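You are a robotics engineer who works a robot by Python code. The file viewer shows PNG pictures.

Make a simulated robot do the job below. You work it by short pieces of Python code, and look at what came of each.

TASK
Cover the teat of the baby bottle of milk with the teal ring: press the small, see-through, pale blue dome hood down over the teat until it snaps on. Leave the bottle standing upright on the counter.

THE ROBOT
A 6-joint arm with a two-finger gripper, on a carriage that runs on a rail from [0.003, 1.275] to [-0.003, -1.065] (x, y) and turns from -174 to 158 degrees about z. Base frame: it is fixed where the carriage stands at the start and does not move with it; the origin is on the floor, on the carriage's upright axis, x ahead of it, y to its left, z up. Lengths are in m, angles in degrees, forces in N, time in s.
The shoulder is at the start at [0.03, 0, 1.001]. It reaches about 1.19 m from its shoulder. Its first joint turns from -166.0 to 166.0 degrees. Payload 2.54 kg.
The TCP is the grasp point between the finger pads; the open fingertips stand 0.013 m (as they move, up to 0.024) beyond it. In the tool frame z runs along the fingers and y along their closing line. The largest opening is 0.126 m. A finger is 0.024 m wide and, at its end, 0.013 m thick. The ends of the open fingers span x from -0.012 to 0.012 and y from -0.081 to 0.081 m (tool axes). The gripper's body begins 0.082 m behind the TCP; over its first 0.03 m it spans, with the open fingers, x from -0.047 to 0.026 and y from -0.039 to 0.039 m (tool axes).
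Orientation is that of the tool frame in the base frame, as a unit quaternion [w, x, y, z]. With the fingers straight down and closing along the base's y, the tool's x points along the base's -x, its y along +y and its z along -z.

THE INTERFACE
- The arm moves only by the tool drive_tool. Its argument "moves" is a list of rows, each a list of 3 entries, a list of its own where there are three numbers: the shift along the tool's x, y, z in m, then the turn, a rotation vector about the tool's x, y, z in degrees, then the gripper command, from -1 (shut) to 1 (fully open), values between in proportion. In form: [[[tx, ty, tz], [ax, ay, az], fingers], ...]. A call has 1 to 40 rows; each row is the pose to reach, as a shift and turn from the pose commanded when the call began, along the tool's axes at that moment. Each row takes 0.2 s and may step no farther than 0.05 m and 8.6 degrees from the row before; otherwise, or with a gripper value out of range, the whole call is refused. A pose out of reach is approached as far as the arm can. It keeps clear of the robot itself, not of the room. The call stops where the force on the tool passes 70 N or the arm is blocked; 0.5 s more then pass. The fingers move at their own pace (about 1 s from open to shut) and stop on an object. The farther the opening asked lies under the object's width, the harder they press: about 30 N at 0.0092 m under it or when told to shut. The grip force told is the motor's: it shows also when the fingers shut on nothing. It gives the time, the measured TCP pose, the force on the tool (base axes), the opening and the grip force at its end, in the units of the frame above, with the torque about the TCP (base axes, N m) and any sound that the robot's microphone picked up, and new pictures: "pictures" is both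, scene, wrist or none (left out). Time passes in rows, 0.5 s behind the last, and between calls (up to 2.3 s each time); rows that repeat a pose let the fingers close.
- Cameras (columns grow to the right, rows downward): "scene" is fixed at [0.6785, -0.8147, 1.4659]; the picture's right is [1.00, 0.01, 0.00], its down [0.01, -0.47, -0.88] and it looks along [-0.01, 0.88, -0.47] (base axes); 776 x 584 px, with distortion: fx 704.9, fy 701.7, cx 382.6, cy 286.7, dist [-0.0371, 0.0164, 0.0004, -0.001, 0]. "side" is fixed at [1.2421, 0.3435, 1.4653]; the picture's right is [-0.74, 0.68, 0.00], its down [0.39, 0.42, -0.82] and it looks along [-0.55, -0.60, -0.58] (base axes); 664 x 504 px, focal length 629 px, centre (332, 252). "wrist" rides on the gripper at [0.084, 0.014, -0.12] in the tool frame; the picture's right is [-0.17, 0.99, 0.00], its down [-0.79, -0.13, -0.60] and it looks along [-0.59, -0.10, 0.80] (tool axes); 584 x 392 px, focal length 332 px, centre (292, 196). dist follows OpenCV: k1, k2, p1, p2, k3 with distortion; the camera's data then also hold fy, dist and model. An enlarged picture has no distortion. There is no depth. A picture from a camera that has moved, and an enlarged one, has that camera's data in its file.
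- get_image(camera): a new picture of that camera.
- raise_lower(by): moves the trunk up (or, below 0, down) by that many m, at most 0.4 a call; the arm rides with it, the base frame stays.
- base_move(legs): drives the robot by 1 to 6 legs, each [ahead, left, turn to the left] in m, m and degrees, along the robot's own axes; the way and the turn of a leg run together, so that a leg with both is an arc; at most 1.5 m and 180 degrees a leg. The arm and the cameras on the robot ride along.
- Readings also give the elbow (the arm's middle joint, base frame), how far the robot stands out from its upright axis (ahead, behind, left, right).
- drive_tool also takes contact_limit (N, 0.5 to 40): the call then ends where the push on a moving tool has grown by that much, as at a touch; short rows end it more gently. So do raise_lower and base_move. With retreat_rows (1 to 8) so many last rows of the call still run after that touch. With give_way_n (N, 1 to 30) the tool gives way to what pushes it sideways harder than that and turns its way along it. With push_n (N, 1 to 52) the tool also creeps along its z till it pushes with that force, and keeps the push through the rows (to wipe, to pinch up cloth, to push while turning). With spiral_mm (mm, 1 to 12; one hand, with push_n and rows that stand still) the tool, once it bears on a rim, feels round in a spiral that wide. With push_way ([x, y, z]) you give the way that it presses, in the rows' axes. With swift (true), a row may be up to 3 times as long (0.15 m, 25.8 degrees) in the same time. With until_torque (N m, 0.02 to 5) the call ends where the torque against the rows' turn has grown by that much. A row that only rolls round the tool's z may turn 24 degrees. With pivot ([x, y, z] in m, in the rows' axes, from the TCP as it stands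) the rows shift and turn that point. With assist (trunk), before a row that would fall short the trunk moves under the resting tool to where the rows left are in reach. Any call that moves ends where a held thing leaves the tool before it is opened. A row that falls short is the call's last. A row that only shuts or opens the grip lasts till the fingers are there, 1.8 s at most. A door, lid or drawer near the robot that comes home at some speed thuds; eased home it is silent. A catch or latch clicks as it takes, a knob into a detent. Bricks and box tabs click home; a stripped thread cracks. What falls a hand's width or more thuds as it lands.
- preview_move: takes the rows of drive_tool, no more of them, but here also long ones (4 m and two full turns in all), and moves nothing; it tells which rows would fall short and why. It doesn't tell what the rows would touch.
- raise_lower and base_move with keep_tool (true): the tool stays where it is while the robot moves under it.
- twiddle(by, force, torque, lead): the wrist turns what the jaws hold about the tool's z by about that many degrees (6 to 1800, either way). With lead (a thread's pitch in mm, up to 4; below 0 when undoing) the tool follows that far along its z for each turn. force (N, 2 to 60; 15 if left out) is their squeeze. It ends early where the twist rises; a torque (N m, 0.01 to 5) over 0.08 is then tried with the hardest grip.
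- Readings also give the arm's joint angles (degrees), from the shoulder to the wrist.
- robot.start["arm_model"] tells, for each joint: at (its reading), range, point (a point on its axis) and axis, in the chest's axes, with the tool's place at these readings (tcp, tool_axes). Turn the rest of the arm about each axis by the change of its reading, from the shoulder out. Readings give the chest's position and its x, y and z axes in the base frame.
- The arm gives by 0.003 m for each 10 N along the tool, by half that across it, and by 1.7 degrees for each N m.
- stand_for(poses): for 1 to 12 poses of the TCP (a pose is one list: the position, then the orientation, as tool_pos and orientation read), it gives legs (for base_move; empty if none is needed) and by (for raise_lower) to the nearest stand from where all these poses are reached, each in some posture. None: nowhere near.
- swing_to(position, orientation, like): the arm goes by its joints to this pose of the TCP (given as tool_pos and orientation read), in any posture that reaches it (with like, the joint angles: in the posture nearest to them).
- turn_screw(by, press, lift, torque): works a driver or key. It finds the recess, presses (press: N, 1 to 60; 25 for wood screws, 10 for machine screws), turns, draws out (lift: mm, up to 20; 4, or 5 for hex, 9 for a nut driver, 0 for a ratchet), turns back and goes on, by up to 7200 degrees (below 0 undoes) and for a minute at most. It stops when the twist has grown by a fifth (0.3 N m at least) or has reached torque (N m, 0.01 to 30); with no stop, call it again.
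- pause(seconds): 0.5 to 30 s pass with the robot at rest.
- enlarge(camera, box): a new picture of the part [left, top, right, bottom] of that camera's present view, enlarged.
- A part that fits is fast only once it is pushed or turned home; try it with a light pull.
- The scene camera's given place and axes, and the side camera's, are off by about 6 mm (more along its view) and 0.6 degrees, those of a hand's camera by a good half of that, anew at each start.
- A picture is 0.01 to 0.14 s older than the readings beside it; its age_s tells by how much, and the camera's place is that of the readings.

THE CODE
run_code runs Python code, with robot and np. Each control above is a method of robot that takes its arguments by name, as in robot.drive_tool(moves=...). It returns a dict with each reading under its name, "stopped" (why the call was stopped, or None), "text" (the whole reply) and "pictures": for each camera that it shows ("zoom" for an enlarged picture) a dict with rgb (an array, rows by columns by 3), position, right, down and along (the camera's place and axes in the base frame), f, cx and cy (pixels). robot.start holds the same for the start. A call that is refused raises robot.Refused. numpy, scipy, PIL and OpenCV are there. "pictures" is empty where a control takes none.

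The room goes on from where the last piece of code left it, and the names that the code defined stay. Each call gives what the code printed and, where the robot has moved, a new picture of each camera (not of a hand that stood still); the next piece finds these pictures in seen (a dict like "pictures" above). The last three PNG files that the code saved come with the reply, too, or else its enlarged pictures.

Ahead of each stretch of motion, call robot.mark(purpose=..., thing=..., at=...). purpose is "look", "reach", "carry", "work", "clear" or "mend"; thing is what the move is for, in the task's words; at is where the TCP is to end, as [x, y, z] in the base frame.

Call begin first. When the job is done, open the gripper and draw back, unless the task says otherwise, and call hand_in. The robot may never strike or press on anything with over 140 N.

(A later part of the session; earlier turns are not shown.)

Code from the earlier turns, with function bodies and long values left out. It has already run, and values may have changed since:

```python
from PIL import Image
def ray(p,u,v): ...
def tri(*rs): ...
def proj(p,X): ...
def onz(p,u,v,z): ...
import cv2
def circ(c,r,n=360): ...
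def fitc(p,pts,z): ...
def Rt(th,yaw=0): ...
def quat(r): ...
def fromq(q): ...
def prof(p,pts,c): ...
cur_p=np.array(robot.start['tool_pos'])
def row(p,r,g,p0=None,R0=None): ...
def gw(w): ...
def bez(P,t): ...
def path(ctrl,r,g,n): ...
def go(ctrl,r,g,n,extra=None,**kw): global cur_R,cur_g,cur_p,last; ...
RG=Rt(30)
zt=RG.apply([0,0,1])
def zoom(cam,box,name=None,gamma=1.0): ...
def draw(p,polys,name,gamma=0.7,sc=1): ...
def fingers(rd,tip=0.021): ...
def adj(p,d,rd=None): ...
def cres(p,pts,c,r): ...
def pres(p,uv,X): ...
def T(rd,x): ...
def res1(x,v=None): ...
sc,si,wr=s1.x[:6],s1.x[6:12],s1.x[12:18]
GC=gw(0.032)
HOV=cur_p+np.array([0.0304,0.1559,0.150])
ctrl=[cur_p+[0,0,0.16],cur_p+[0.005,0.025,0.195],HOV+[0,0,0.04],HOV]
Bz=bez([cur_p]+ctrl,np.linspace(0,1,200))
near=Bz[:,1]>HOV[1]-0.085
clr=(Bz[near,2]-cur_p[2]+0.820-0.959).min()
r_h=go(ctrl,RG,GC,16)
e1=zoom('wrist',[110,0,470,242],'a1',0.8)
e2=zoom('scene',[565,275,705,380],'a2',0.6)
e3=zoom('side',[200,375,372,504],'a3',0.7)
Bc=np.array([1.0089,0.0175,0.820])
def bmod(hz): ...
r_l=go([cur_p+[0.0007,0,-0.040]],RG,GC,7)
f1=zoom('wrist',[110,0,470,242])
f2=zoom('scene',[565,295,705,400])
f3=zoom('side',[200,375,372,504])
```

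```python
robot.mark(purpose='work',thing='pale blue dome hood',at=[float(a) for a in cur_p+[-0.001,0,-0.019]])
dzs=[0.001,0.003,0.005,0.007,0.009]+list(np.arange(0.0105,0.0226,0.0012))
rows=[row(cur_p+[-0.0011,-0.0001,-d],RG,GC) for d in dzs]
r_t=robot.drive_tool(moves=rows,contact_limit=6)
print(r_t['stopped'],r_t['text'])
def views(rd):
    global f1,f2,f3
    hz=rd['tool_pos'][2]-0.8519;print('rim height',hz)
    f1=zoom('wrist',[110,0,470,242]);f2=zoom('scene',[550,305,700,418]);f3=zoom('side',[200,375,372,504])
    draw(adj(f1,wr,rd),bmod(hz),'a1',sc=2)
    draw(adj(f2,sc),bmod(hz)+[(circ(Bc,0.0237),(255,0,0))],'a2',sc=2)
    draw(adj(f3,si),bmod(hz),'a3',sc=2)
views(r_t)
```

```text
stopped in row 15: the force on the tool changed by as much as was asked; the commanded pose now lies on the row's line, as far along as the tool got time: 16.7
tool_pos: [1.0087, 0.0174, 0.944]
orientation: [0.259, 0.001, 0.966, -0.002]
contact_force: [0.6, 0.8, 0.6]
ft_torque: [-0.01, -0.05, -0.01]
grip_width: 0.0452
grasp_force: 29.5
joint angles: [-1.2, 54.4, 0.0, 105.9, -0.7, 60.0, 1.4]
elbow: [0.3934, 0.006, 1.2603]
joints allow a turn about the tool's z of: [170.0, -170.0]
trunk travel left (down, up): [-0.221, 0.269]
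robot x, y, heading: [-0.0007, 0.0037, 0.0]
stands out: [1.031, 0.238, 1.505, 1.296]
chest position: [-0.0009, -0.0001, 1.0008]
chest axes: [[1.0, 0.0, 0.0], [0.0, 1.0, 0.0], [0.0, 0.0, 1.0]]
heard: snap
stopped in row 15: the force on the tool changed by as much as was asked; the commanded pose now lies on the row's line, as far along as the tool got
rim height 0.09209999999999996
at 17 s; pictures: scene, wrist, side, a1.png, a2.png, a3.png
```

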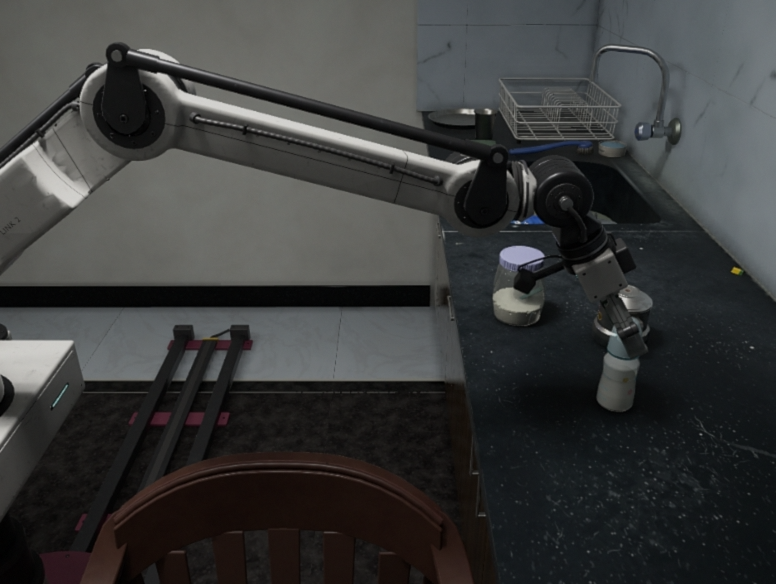

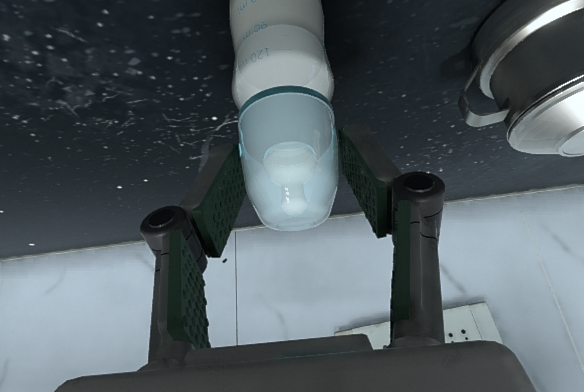

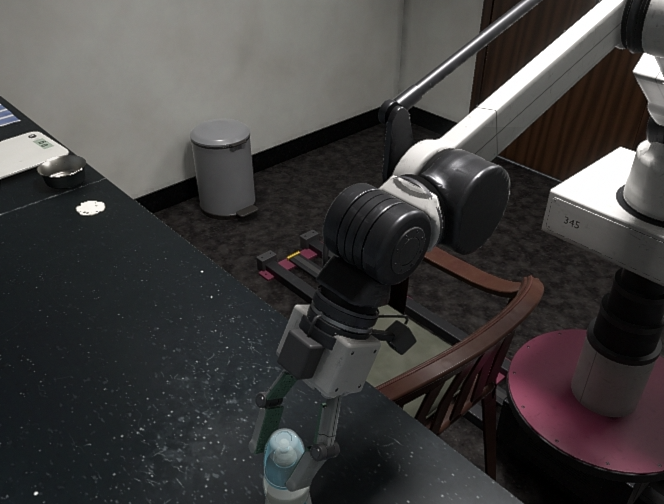

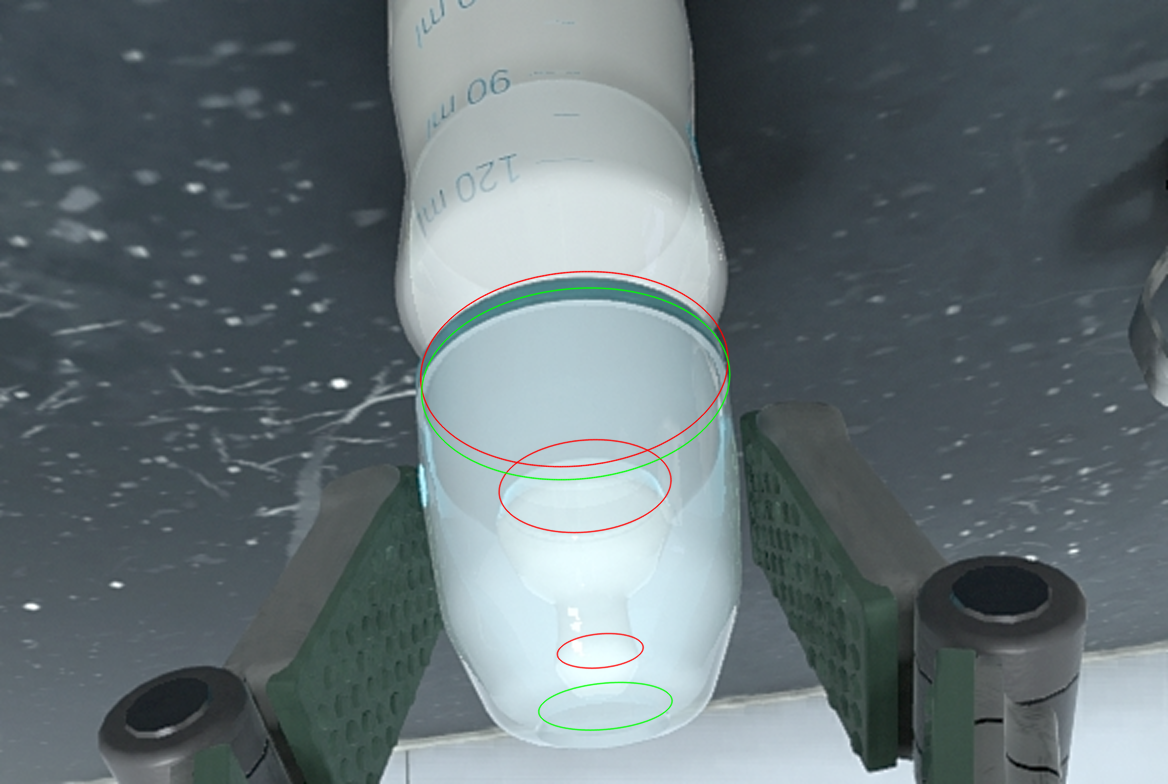

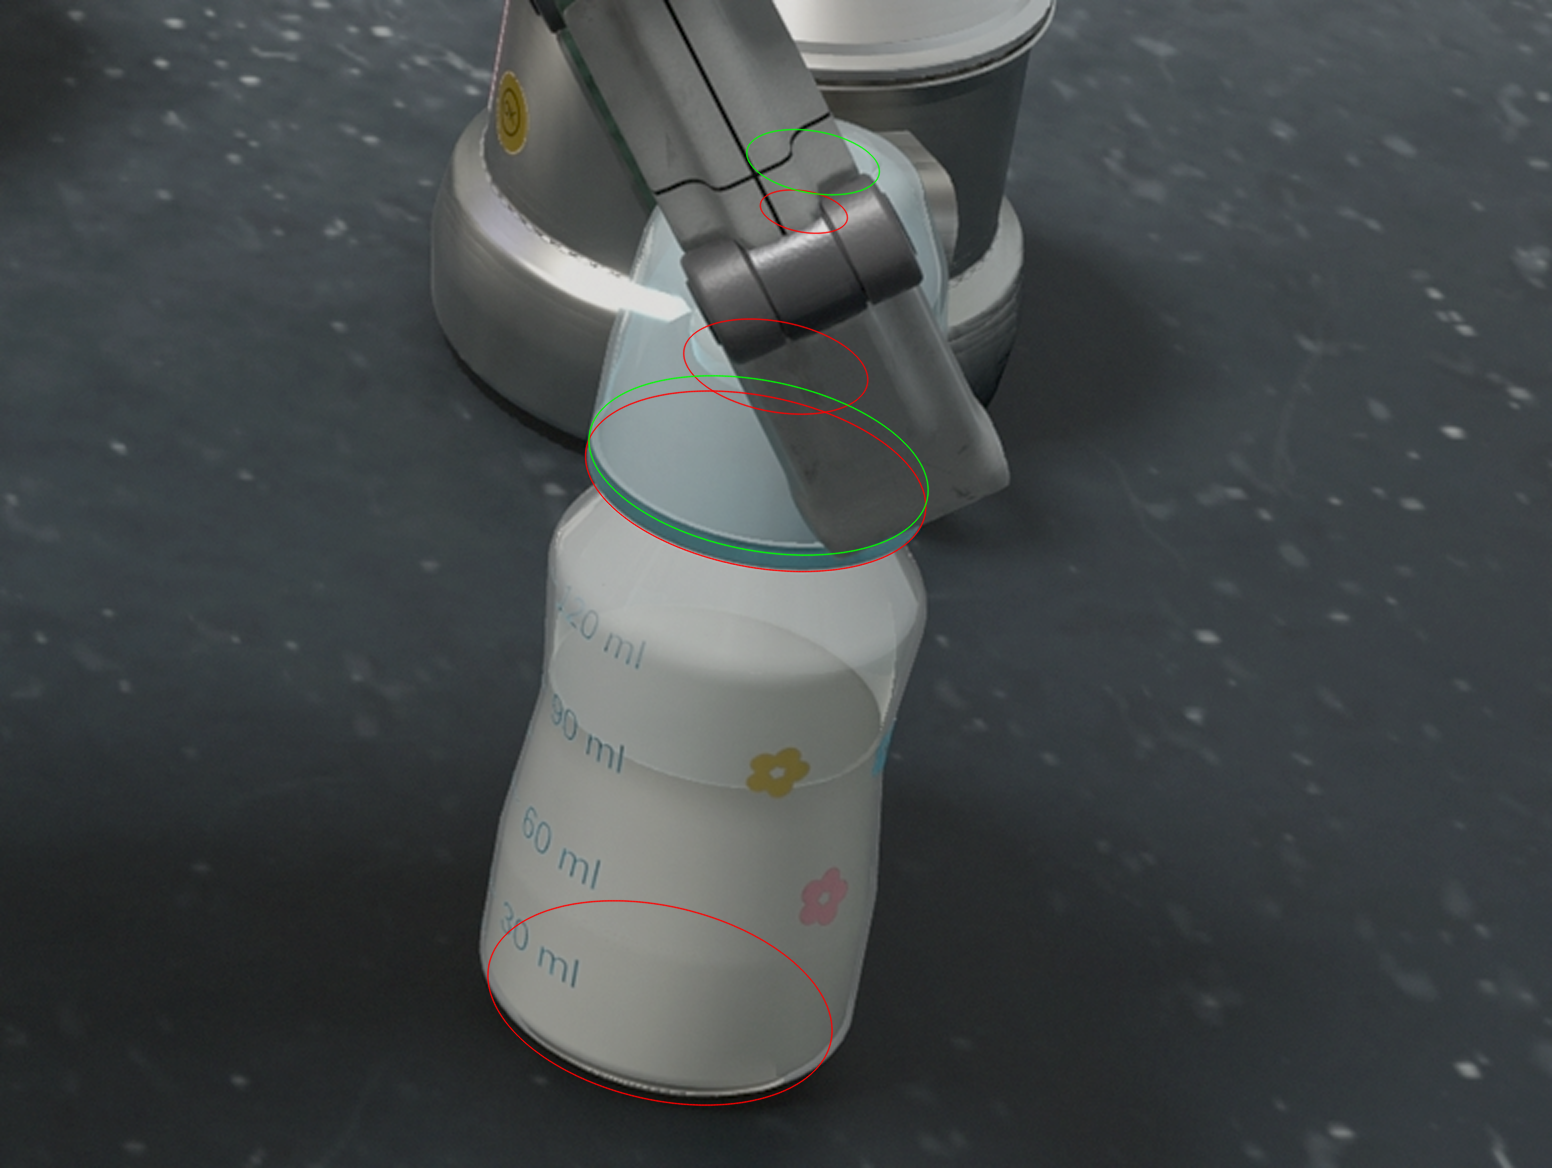

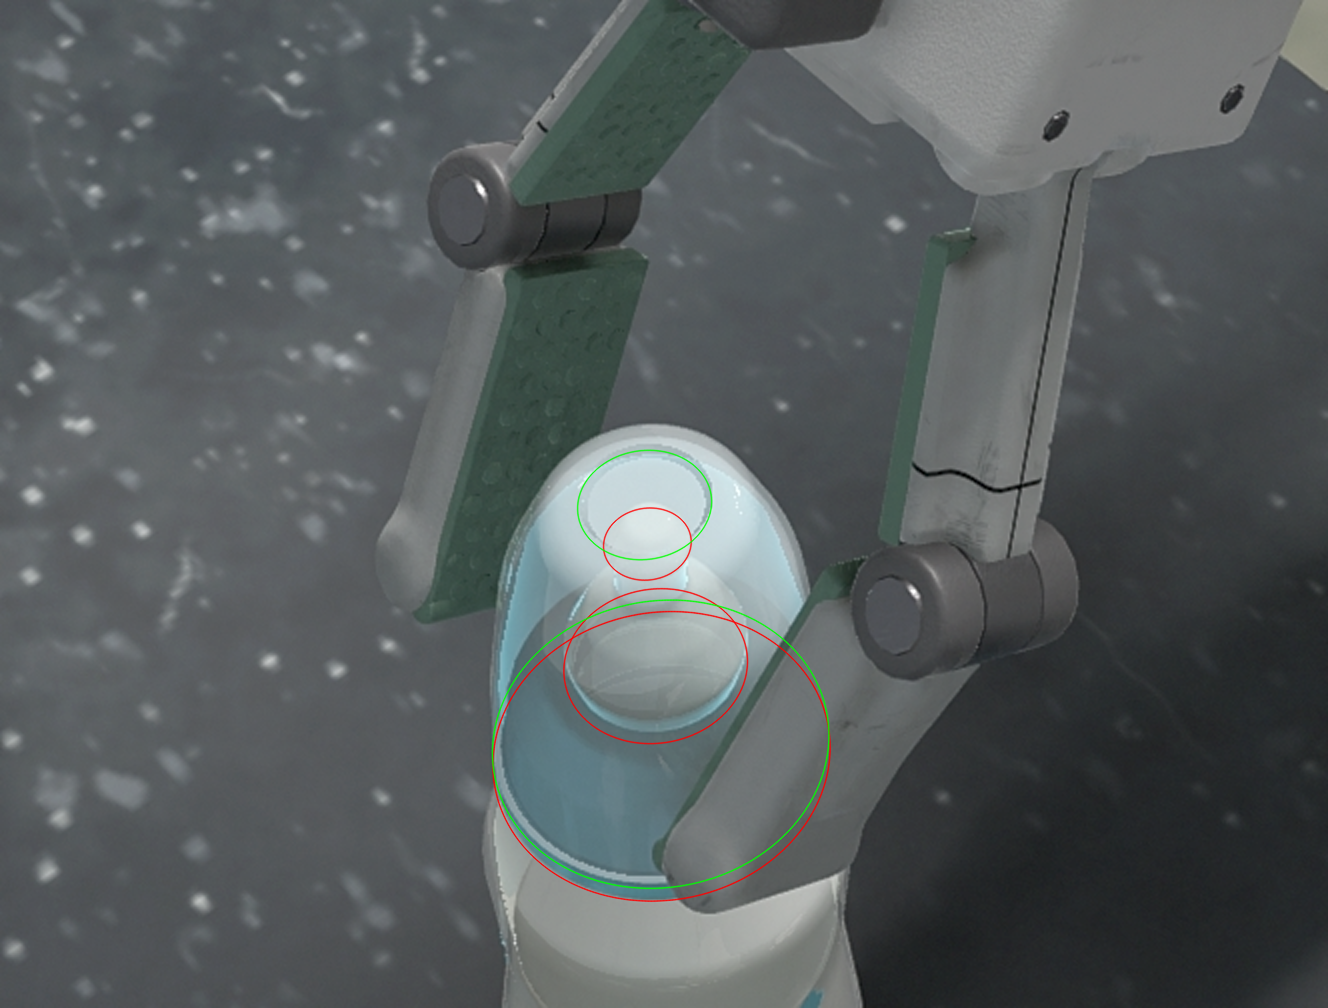

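```python
def rel(d,g): return [[float(a) for a in RG.inv().apply(d)],[0,0,0],float(g)]
p_seat=np.array(r_t['tool_pos']);w_seat,s_seat=f1,f2
robot.mark(purpose='work',thing='pale blue dome hood',at=[float(a) for a in p_seat+[0,0,0.004]])
r_p=robot.drive_tool(moves=[rel([0,0,d],GC) for d in (0.001,0.0025,0.004)])
print(r_p['text'])
g1=zoom('wrist',[110,0,470,242]);g2=zoom('scene',[550,305,700,418])
def gam(a,g=0.65): return (255*(a/255.)**g).astype(np.uint8)
Image.fromarray(gam(np.hstack([w_seat['rgb'],g1['rgb']]))).save('a1.png')
Image.fromarray(gam(np.hstack([s_seat['rgb'],g2['rgb']]))).save('a2.png')
def shift(A,B,box):
    l,t,r,b=box;m=cv2.matchTemplate(B['rgb'],A['rgb'][t:b,l:r],cv2.TM_CCOEFF_NORMED)
    _,v,_,loc=cv2.minMaxLoc(m);return loc[0]-l,loc[1]-t,round(v,2)
print('scene flowers',shift(s_seat,g2,(365,365,430,470)),'finger',shift(s_seat,g2,(345,90,460,180)),'wrist: bottle print',shift(w_seat,g1,(210,65,300,115)))
```

```text
time: 17.7
tool_pos: [1.0093, 0.017, 0.9477]
orientation: [0.258, 0.0, 0.966, -0.001]
contact_force: [0.1, 0.9, -1.8]
ft_torque: [-0.02, 0.01, 0.01]
grip_width: 0.0452
grasp_force: 29.5
joint angles: [-1.2, 54.3, 0.0, 105.5, -0.7, 60.1, 1.4]
elbow: [0.3938, 0.0058, 1.2601]
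joints allow a turn about the tool's z of: [170.0, -170.0]
trunk travel left (down, up): [-0.221, 0.269]
robot x, y, heading: [-0.0007, 0.0037, 0.0]
stands out: [1.032, 0.238, 1.505, 1.296]
chest position: [-0.0008, -0.0001, 1.0009]
chest axes: [[1.0, 0.0, -0.0001], [0.0, 1.0, 0.0], [0.0001, 0.0, 1.0]]
scene flowers (2, -9, 0.98) finger (3, -10, 0.99) wrist: bottle print (0, 0, 1.0)
at 18 s; pictures: scene, wrist, side, a1.png, a2.png
```

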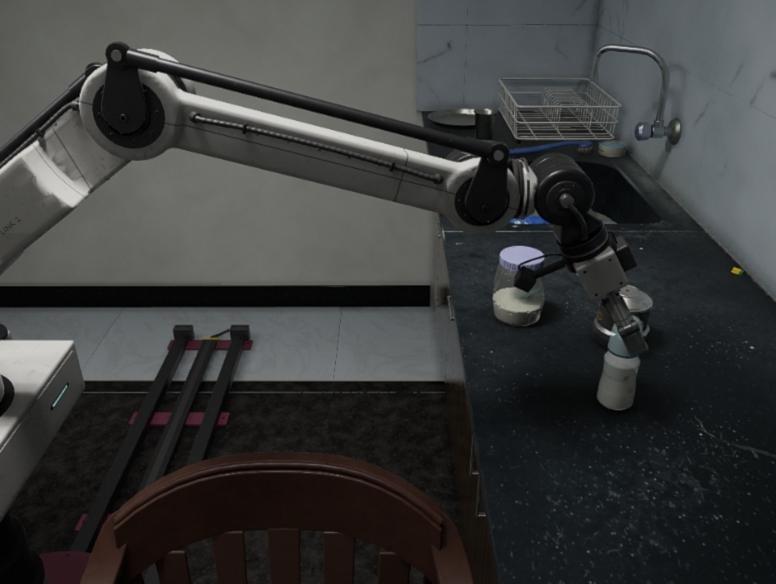

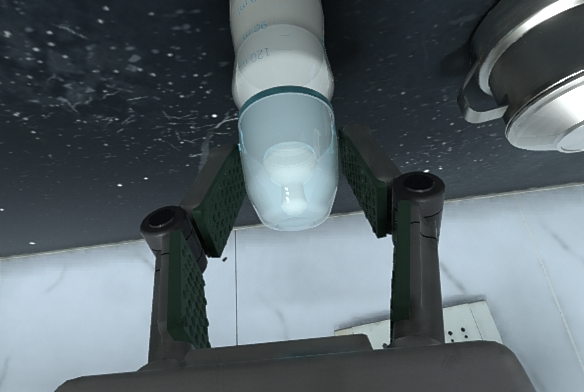

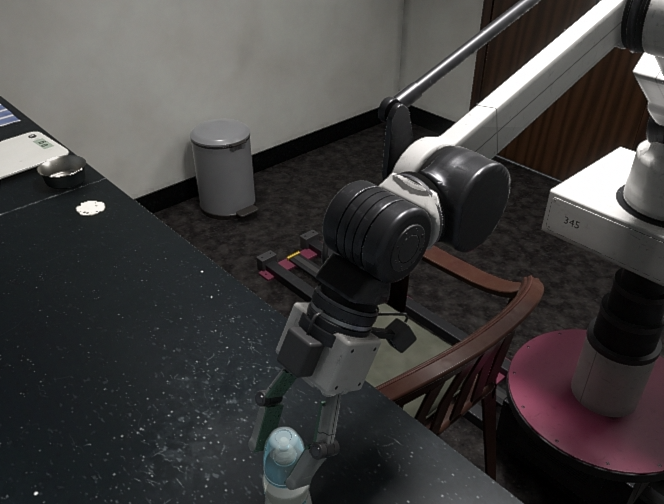

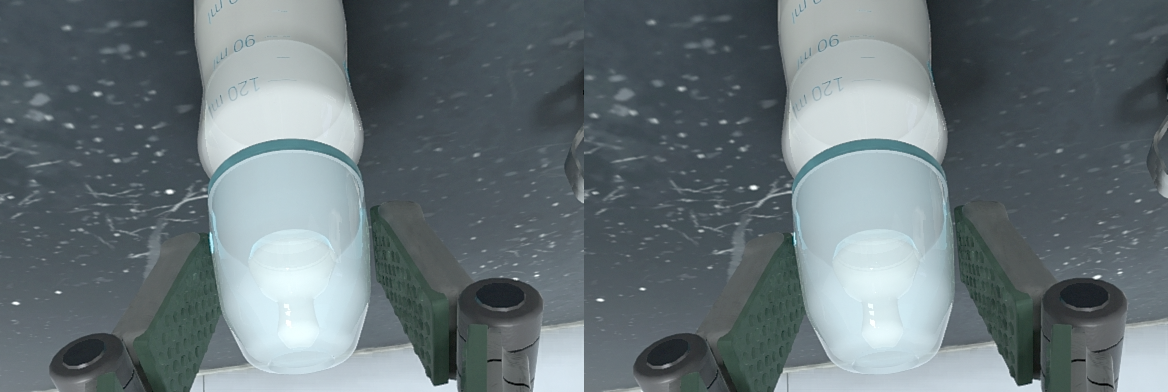

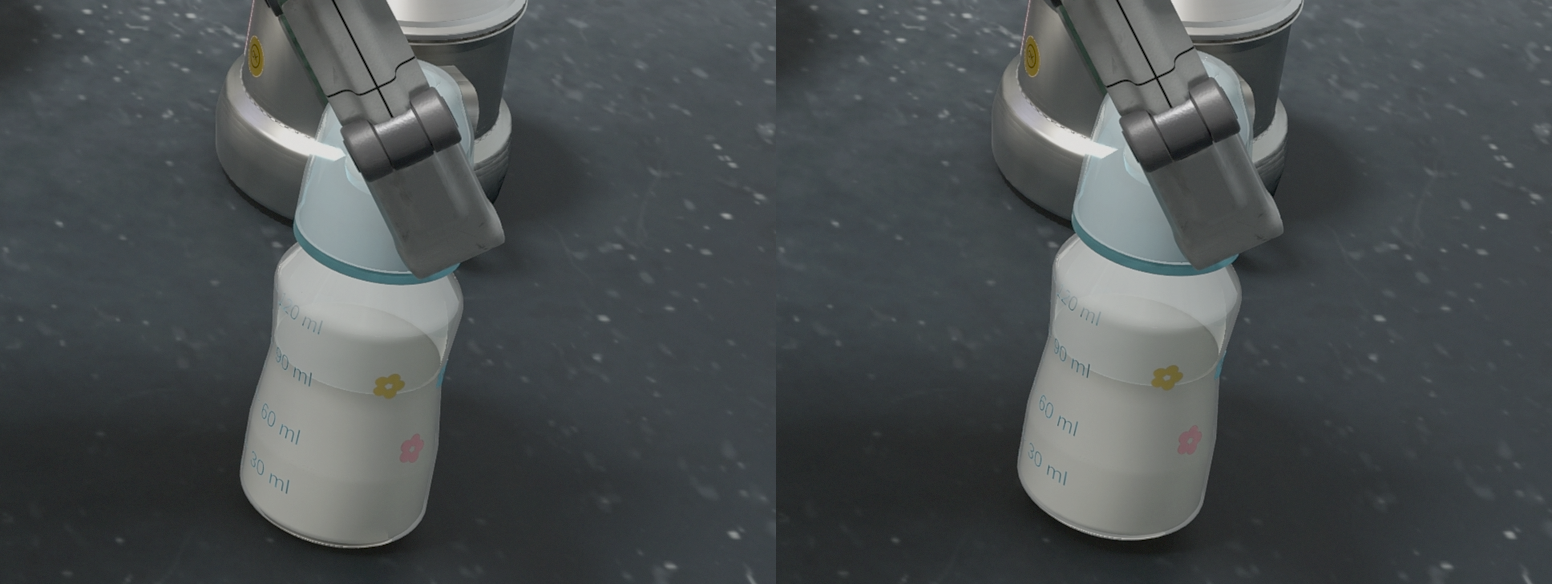

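```python
robot.mark(purpose='carry',thing='baby bottle with its hood',at=[float(a) for a in p_seat])
r_d=robot.drive_tool(moves=[rel([0,0,-d],GC) for d in (0.0015,0.003,0.004,0.0048)],contact_limit=5)
print(r_d['text'])
h2=zoom('scene',[550,305,700,418])
print('flowers',shift(s_seat,h2,(365,365,430,470)),'finger',shift(s_seat,h2,(345,90,460,180)))
```

```text
time: 18.7
tool_pos: [1.0089, 0.0174, 0.9441]
orientation: [0.26, 0.0, 0.966, 0.0]
contact_force: [0.3, 0.0, 1.5]
ft_torque: [-0.03, 0.0, 0.0]
grip_width: 0.0452
grasp_force: 29.7
joint angles: [-1.2, 54.5, 0.0, 105.8, -0.7, 60.0, 1.4]
elbow: [0.3937, 0.0054, 1.2602]
joints allow a turn about the tool's z of: [170.0, -170.0]
trunk travel left (down, up): [-0.221, 0.269]
robot x, y, heading: [-0.0007, 0.0037, 0.0]
stands out: [1.032, 0.238, 1.505, 1.296]
chest position: [-0.001, -0.0001, 1.0009]
chest axes: [[1.0, 0.0, 0.0001], [0.0, 1.0, 0.0], [-0.0001, 0.0, 1.0]]
flowers (1, 0, 0.99) finger (1, 0, 0.99)
at 19 s; pictures: scene, wrist, side, 059_zoom.png
```

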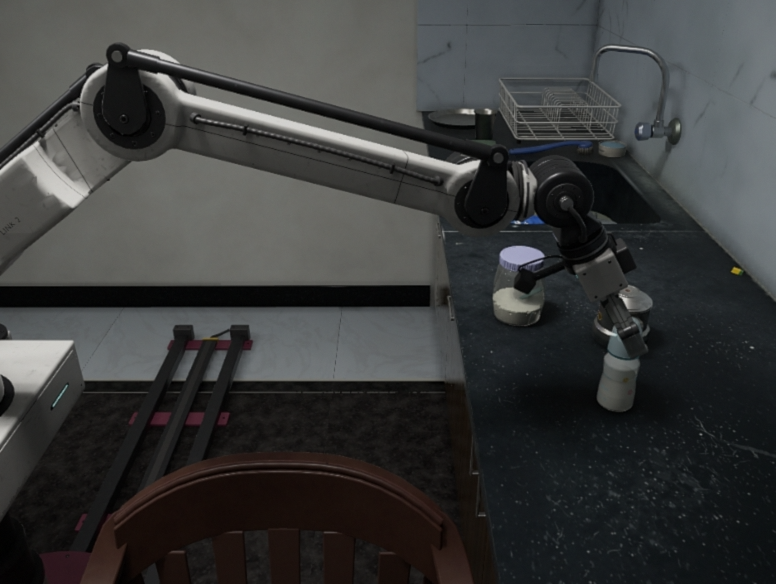

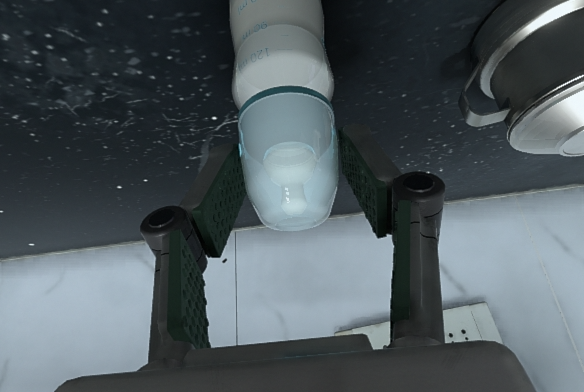

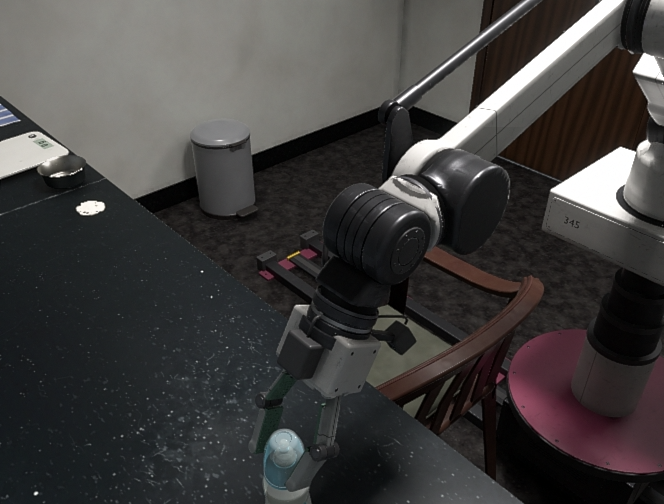

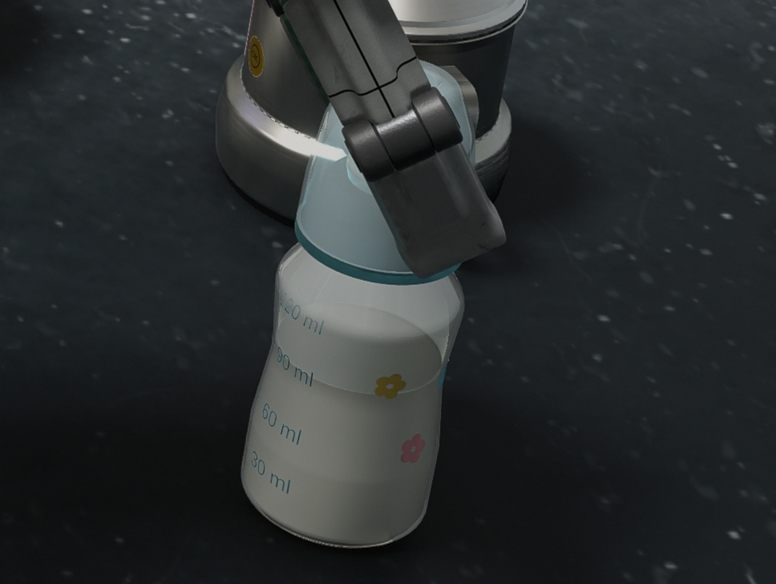

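```python
D=0.14
robot.mark(purpose='clear',thing='baby bottle with its hood',at=[float(a) for a in np.array(r_d['tool_pos'])-D*zt])
g0=gw(0.068);n=9
rows=[[[0,0,0],[0,0,0],g0]]
for i in range(1,n+1):
    s=0.5-0.5*np.cos(np.pi*i/n)
    rows.append([[0,0,float(-D*s)],[0,0,0],float(min(1,g0+(1-g0)*i/6))])
r_e=robot.drive_tool(moves=rows)
print(r_e['text'])
zoom('scene',[550,305,700,418],'a2',0.7);zoom('side',[220,405,352,504],'a3',0.8);zoom('wrist',[150,0,400,168],'a1',0.8);
```

```text
time: 21.6
tool_pos: [0.9389, 0.0175, 1.0635]
orientation: [0.26, 0.001, 0.966, -0.002]
contact_force: [0.2, -0.9, -0.6]
ft_torque: [0.0, -0.01, 0.0]
grip_width: 0.1243
grasp_force: 0.1
joint angles: [-1.3, 39.6, 0.0, 100.8, -0.8, 60.0, 1.5]
elbow: [0.3151, 0.0058, 1.3464]
joints allow a turn about the tool's z of: [170.0, -170.0]
trunk travel left (down, up): [-0.221, 0.269]
robot x, y, heading: [-0.0007, 0.0037, 0.0]
stands out: [0.955, 0.237, 1.505, 1.296]
chest position: [-0.001, -0.0001, 1.0009]
chest axes: [[1.0, 0.0, 0.0], [0.0, 1.0, 0.0], [0.0, 0.0, 1.0]]
at 22 s; pictures: scene, wrist, side, a2.png, a3.png, a1.png
```

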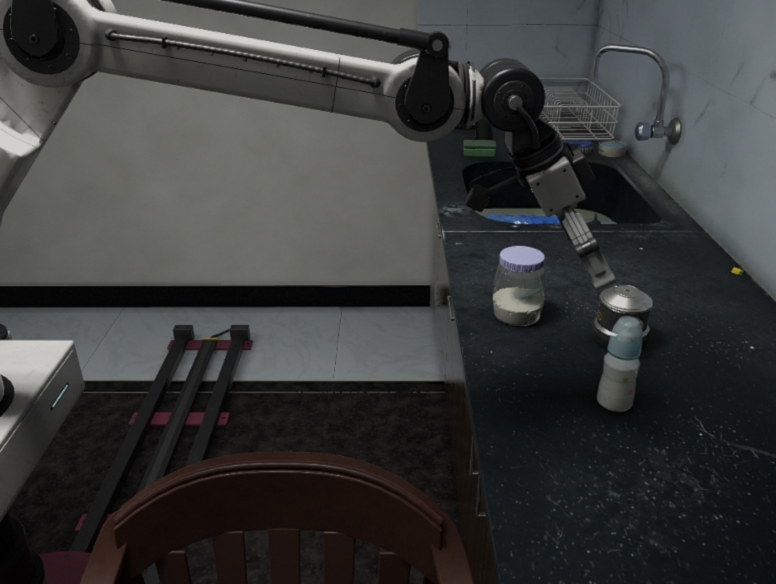

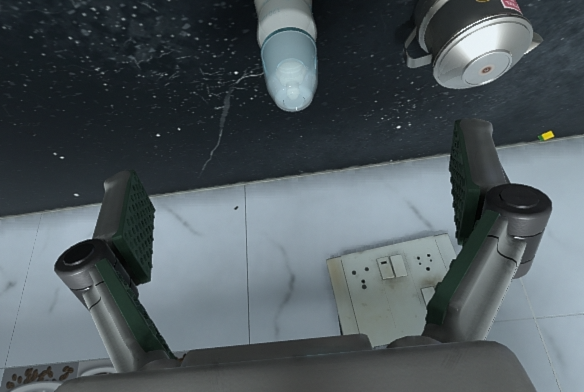

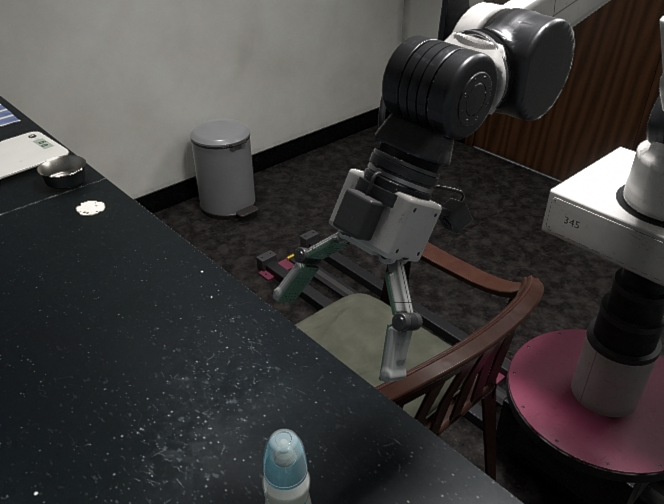

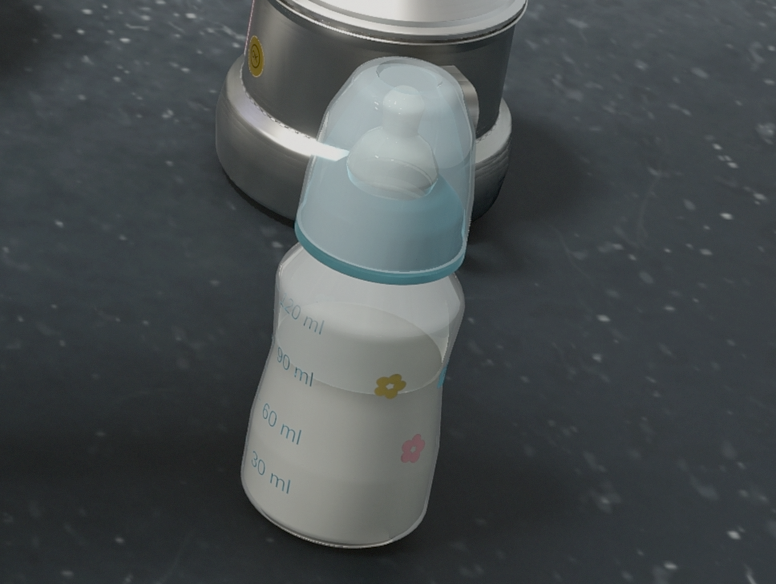

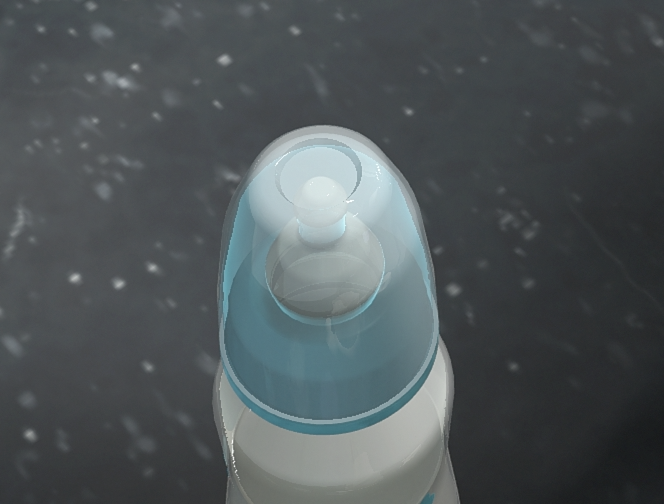

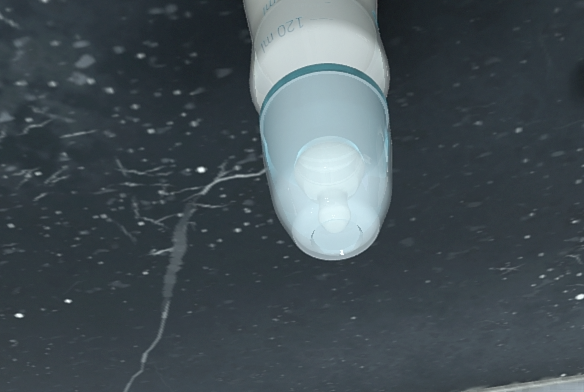

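Request:
hand_in()

```text
Handed in.
```

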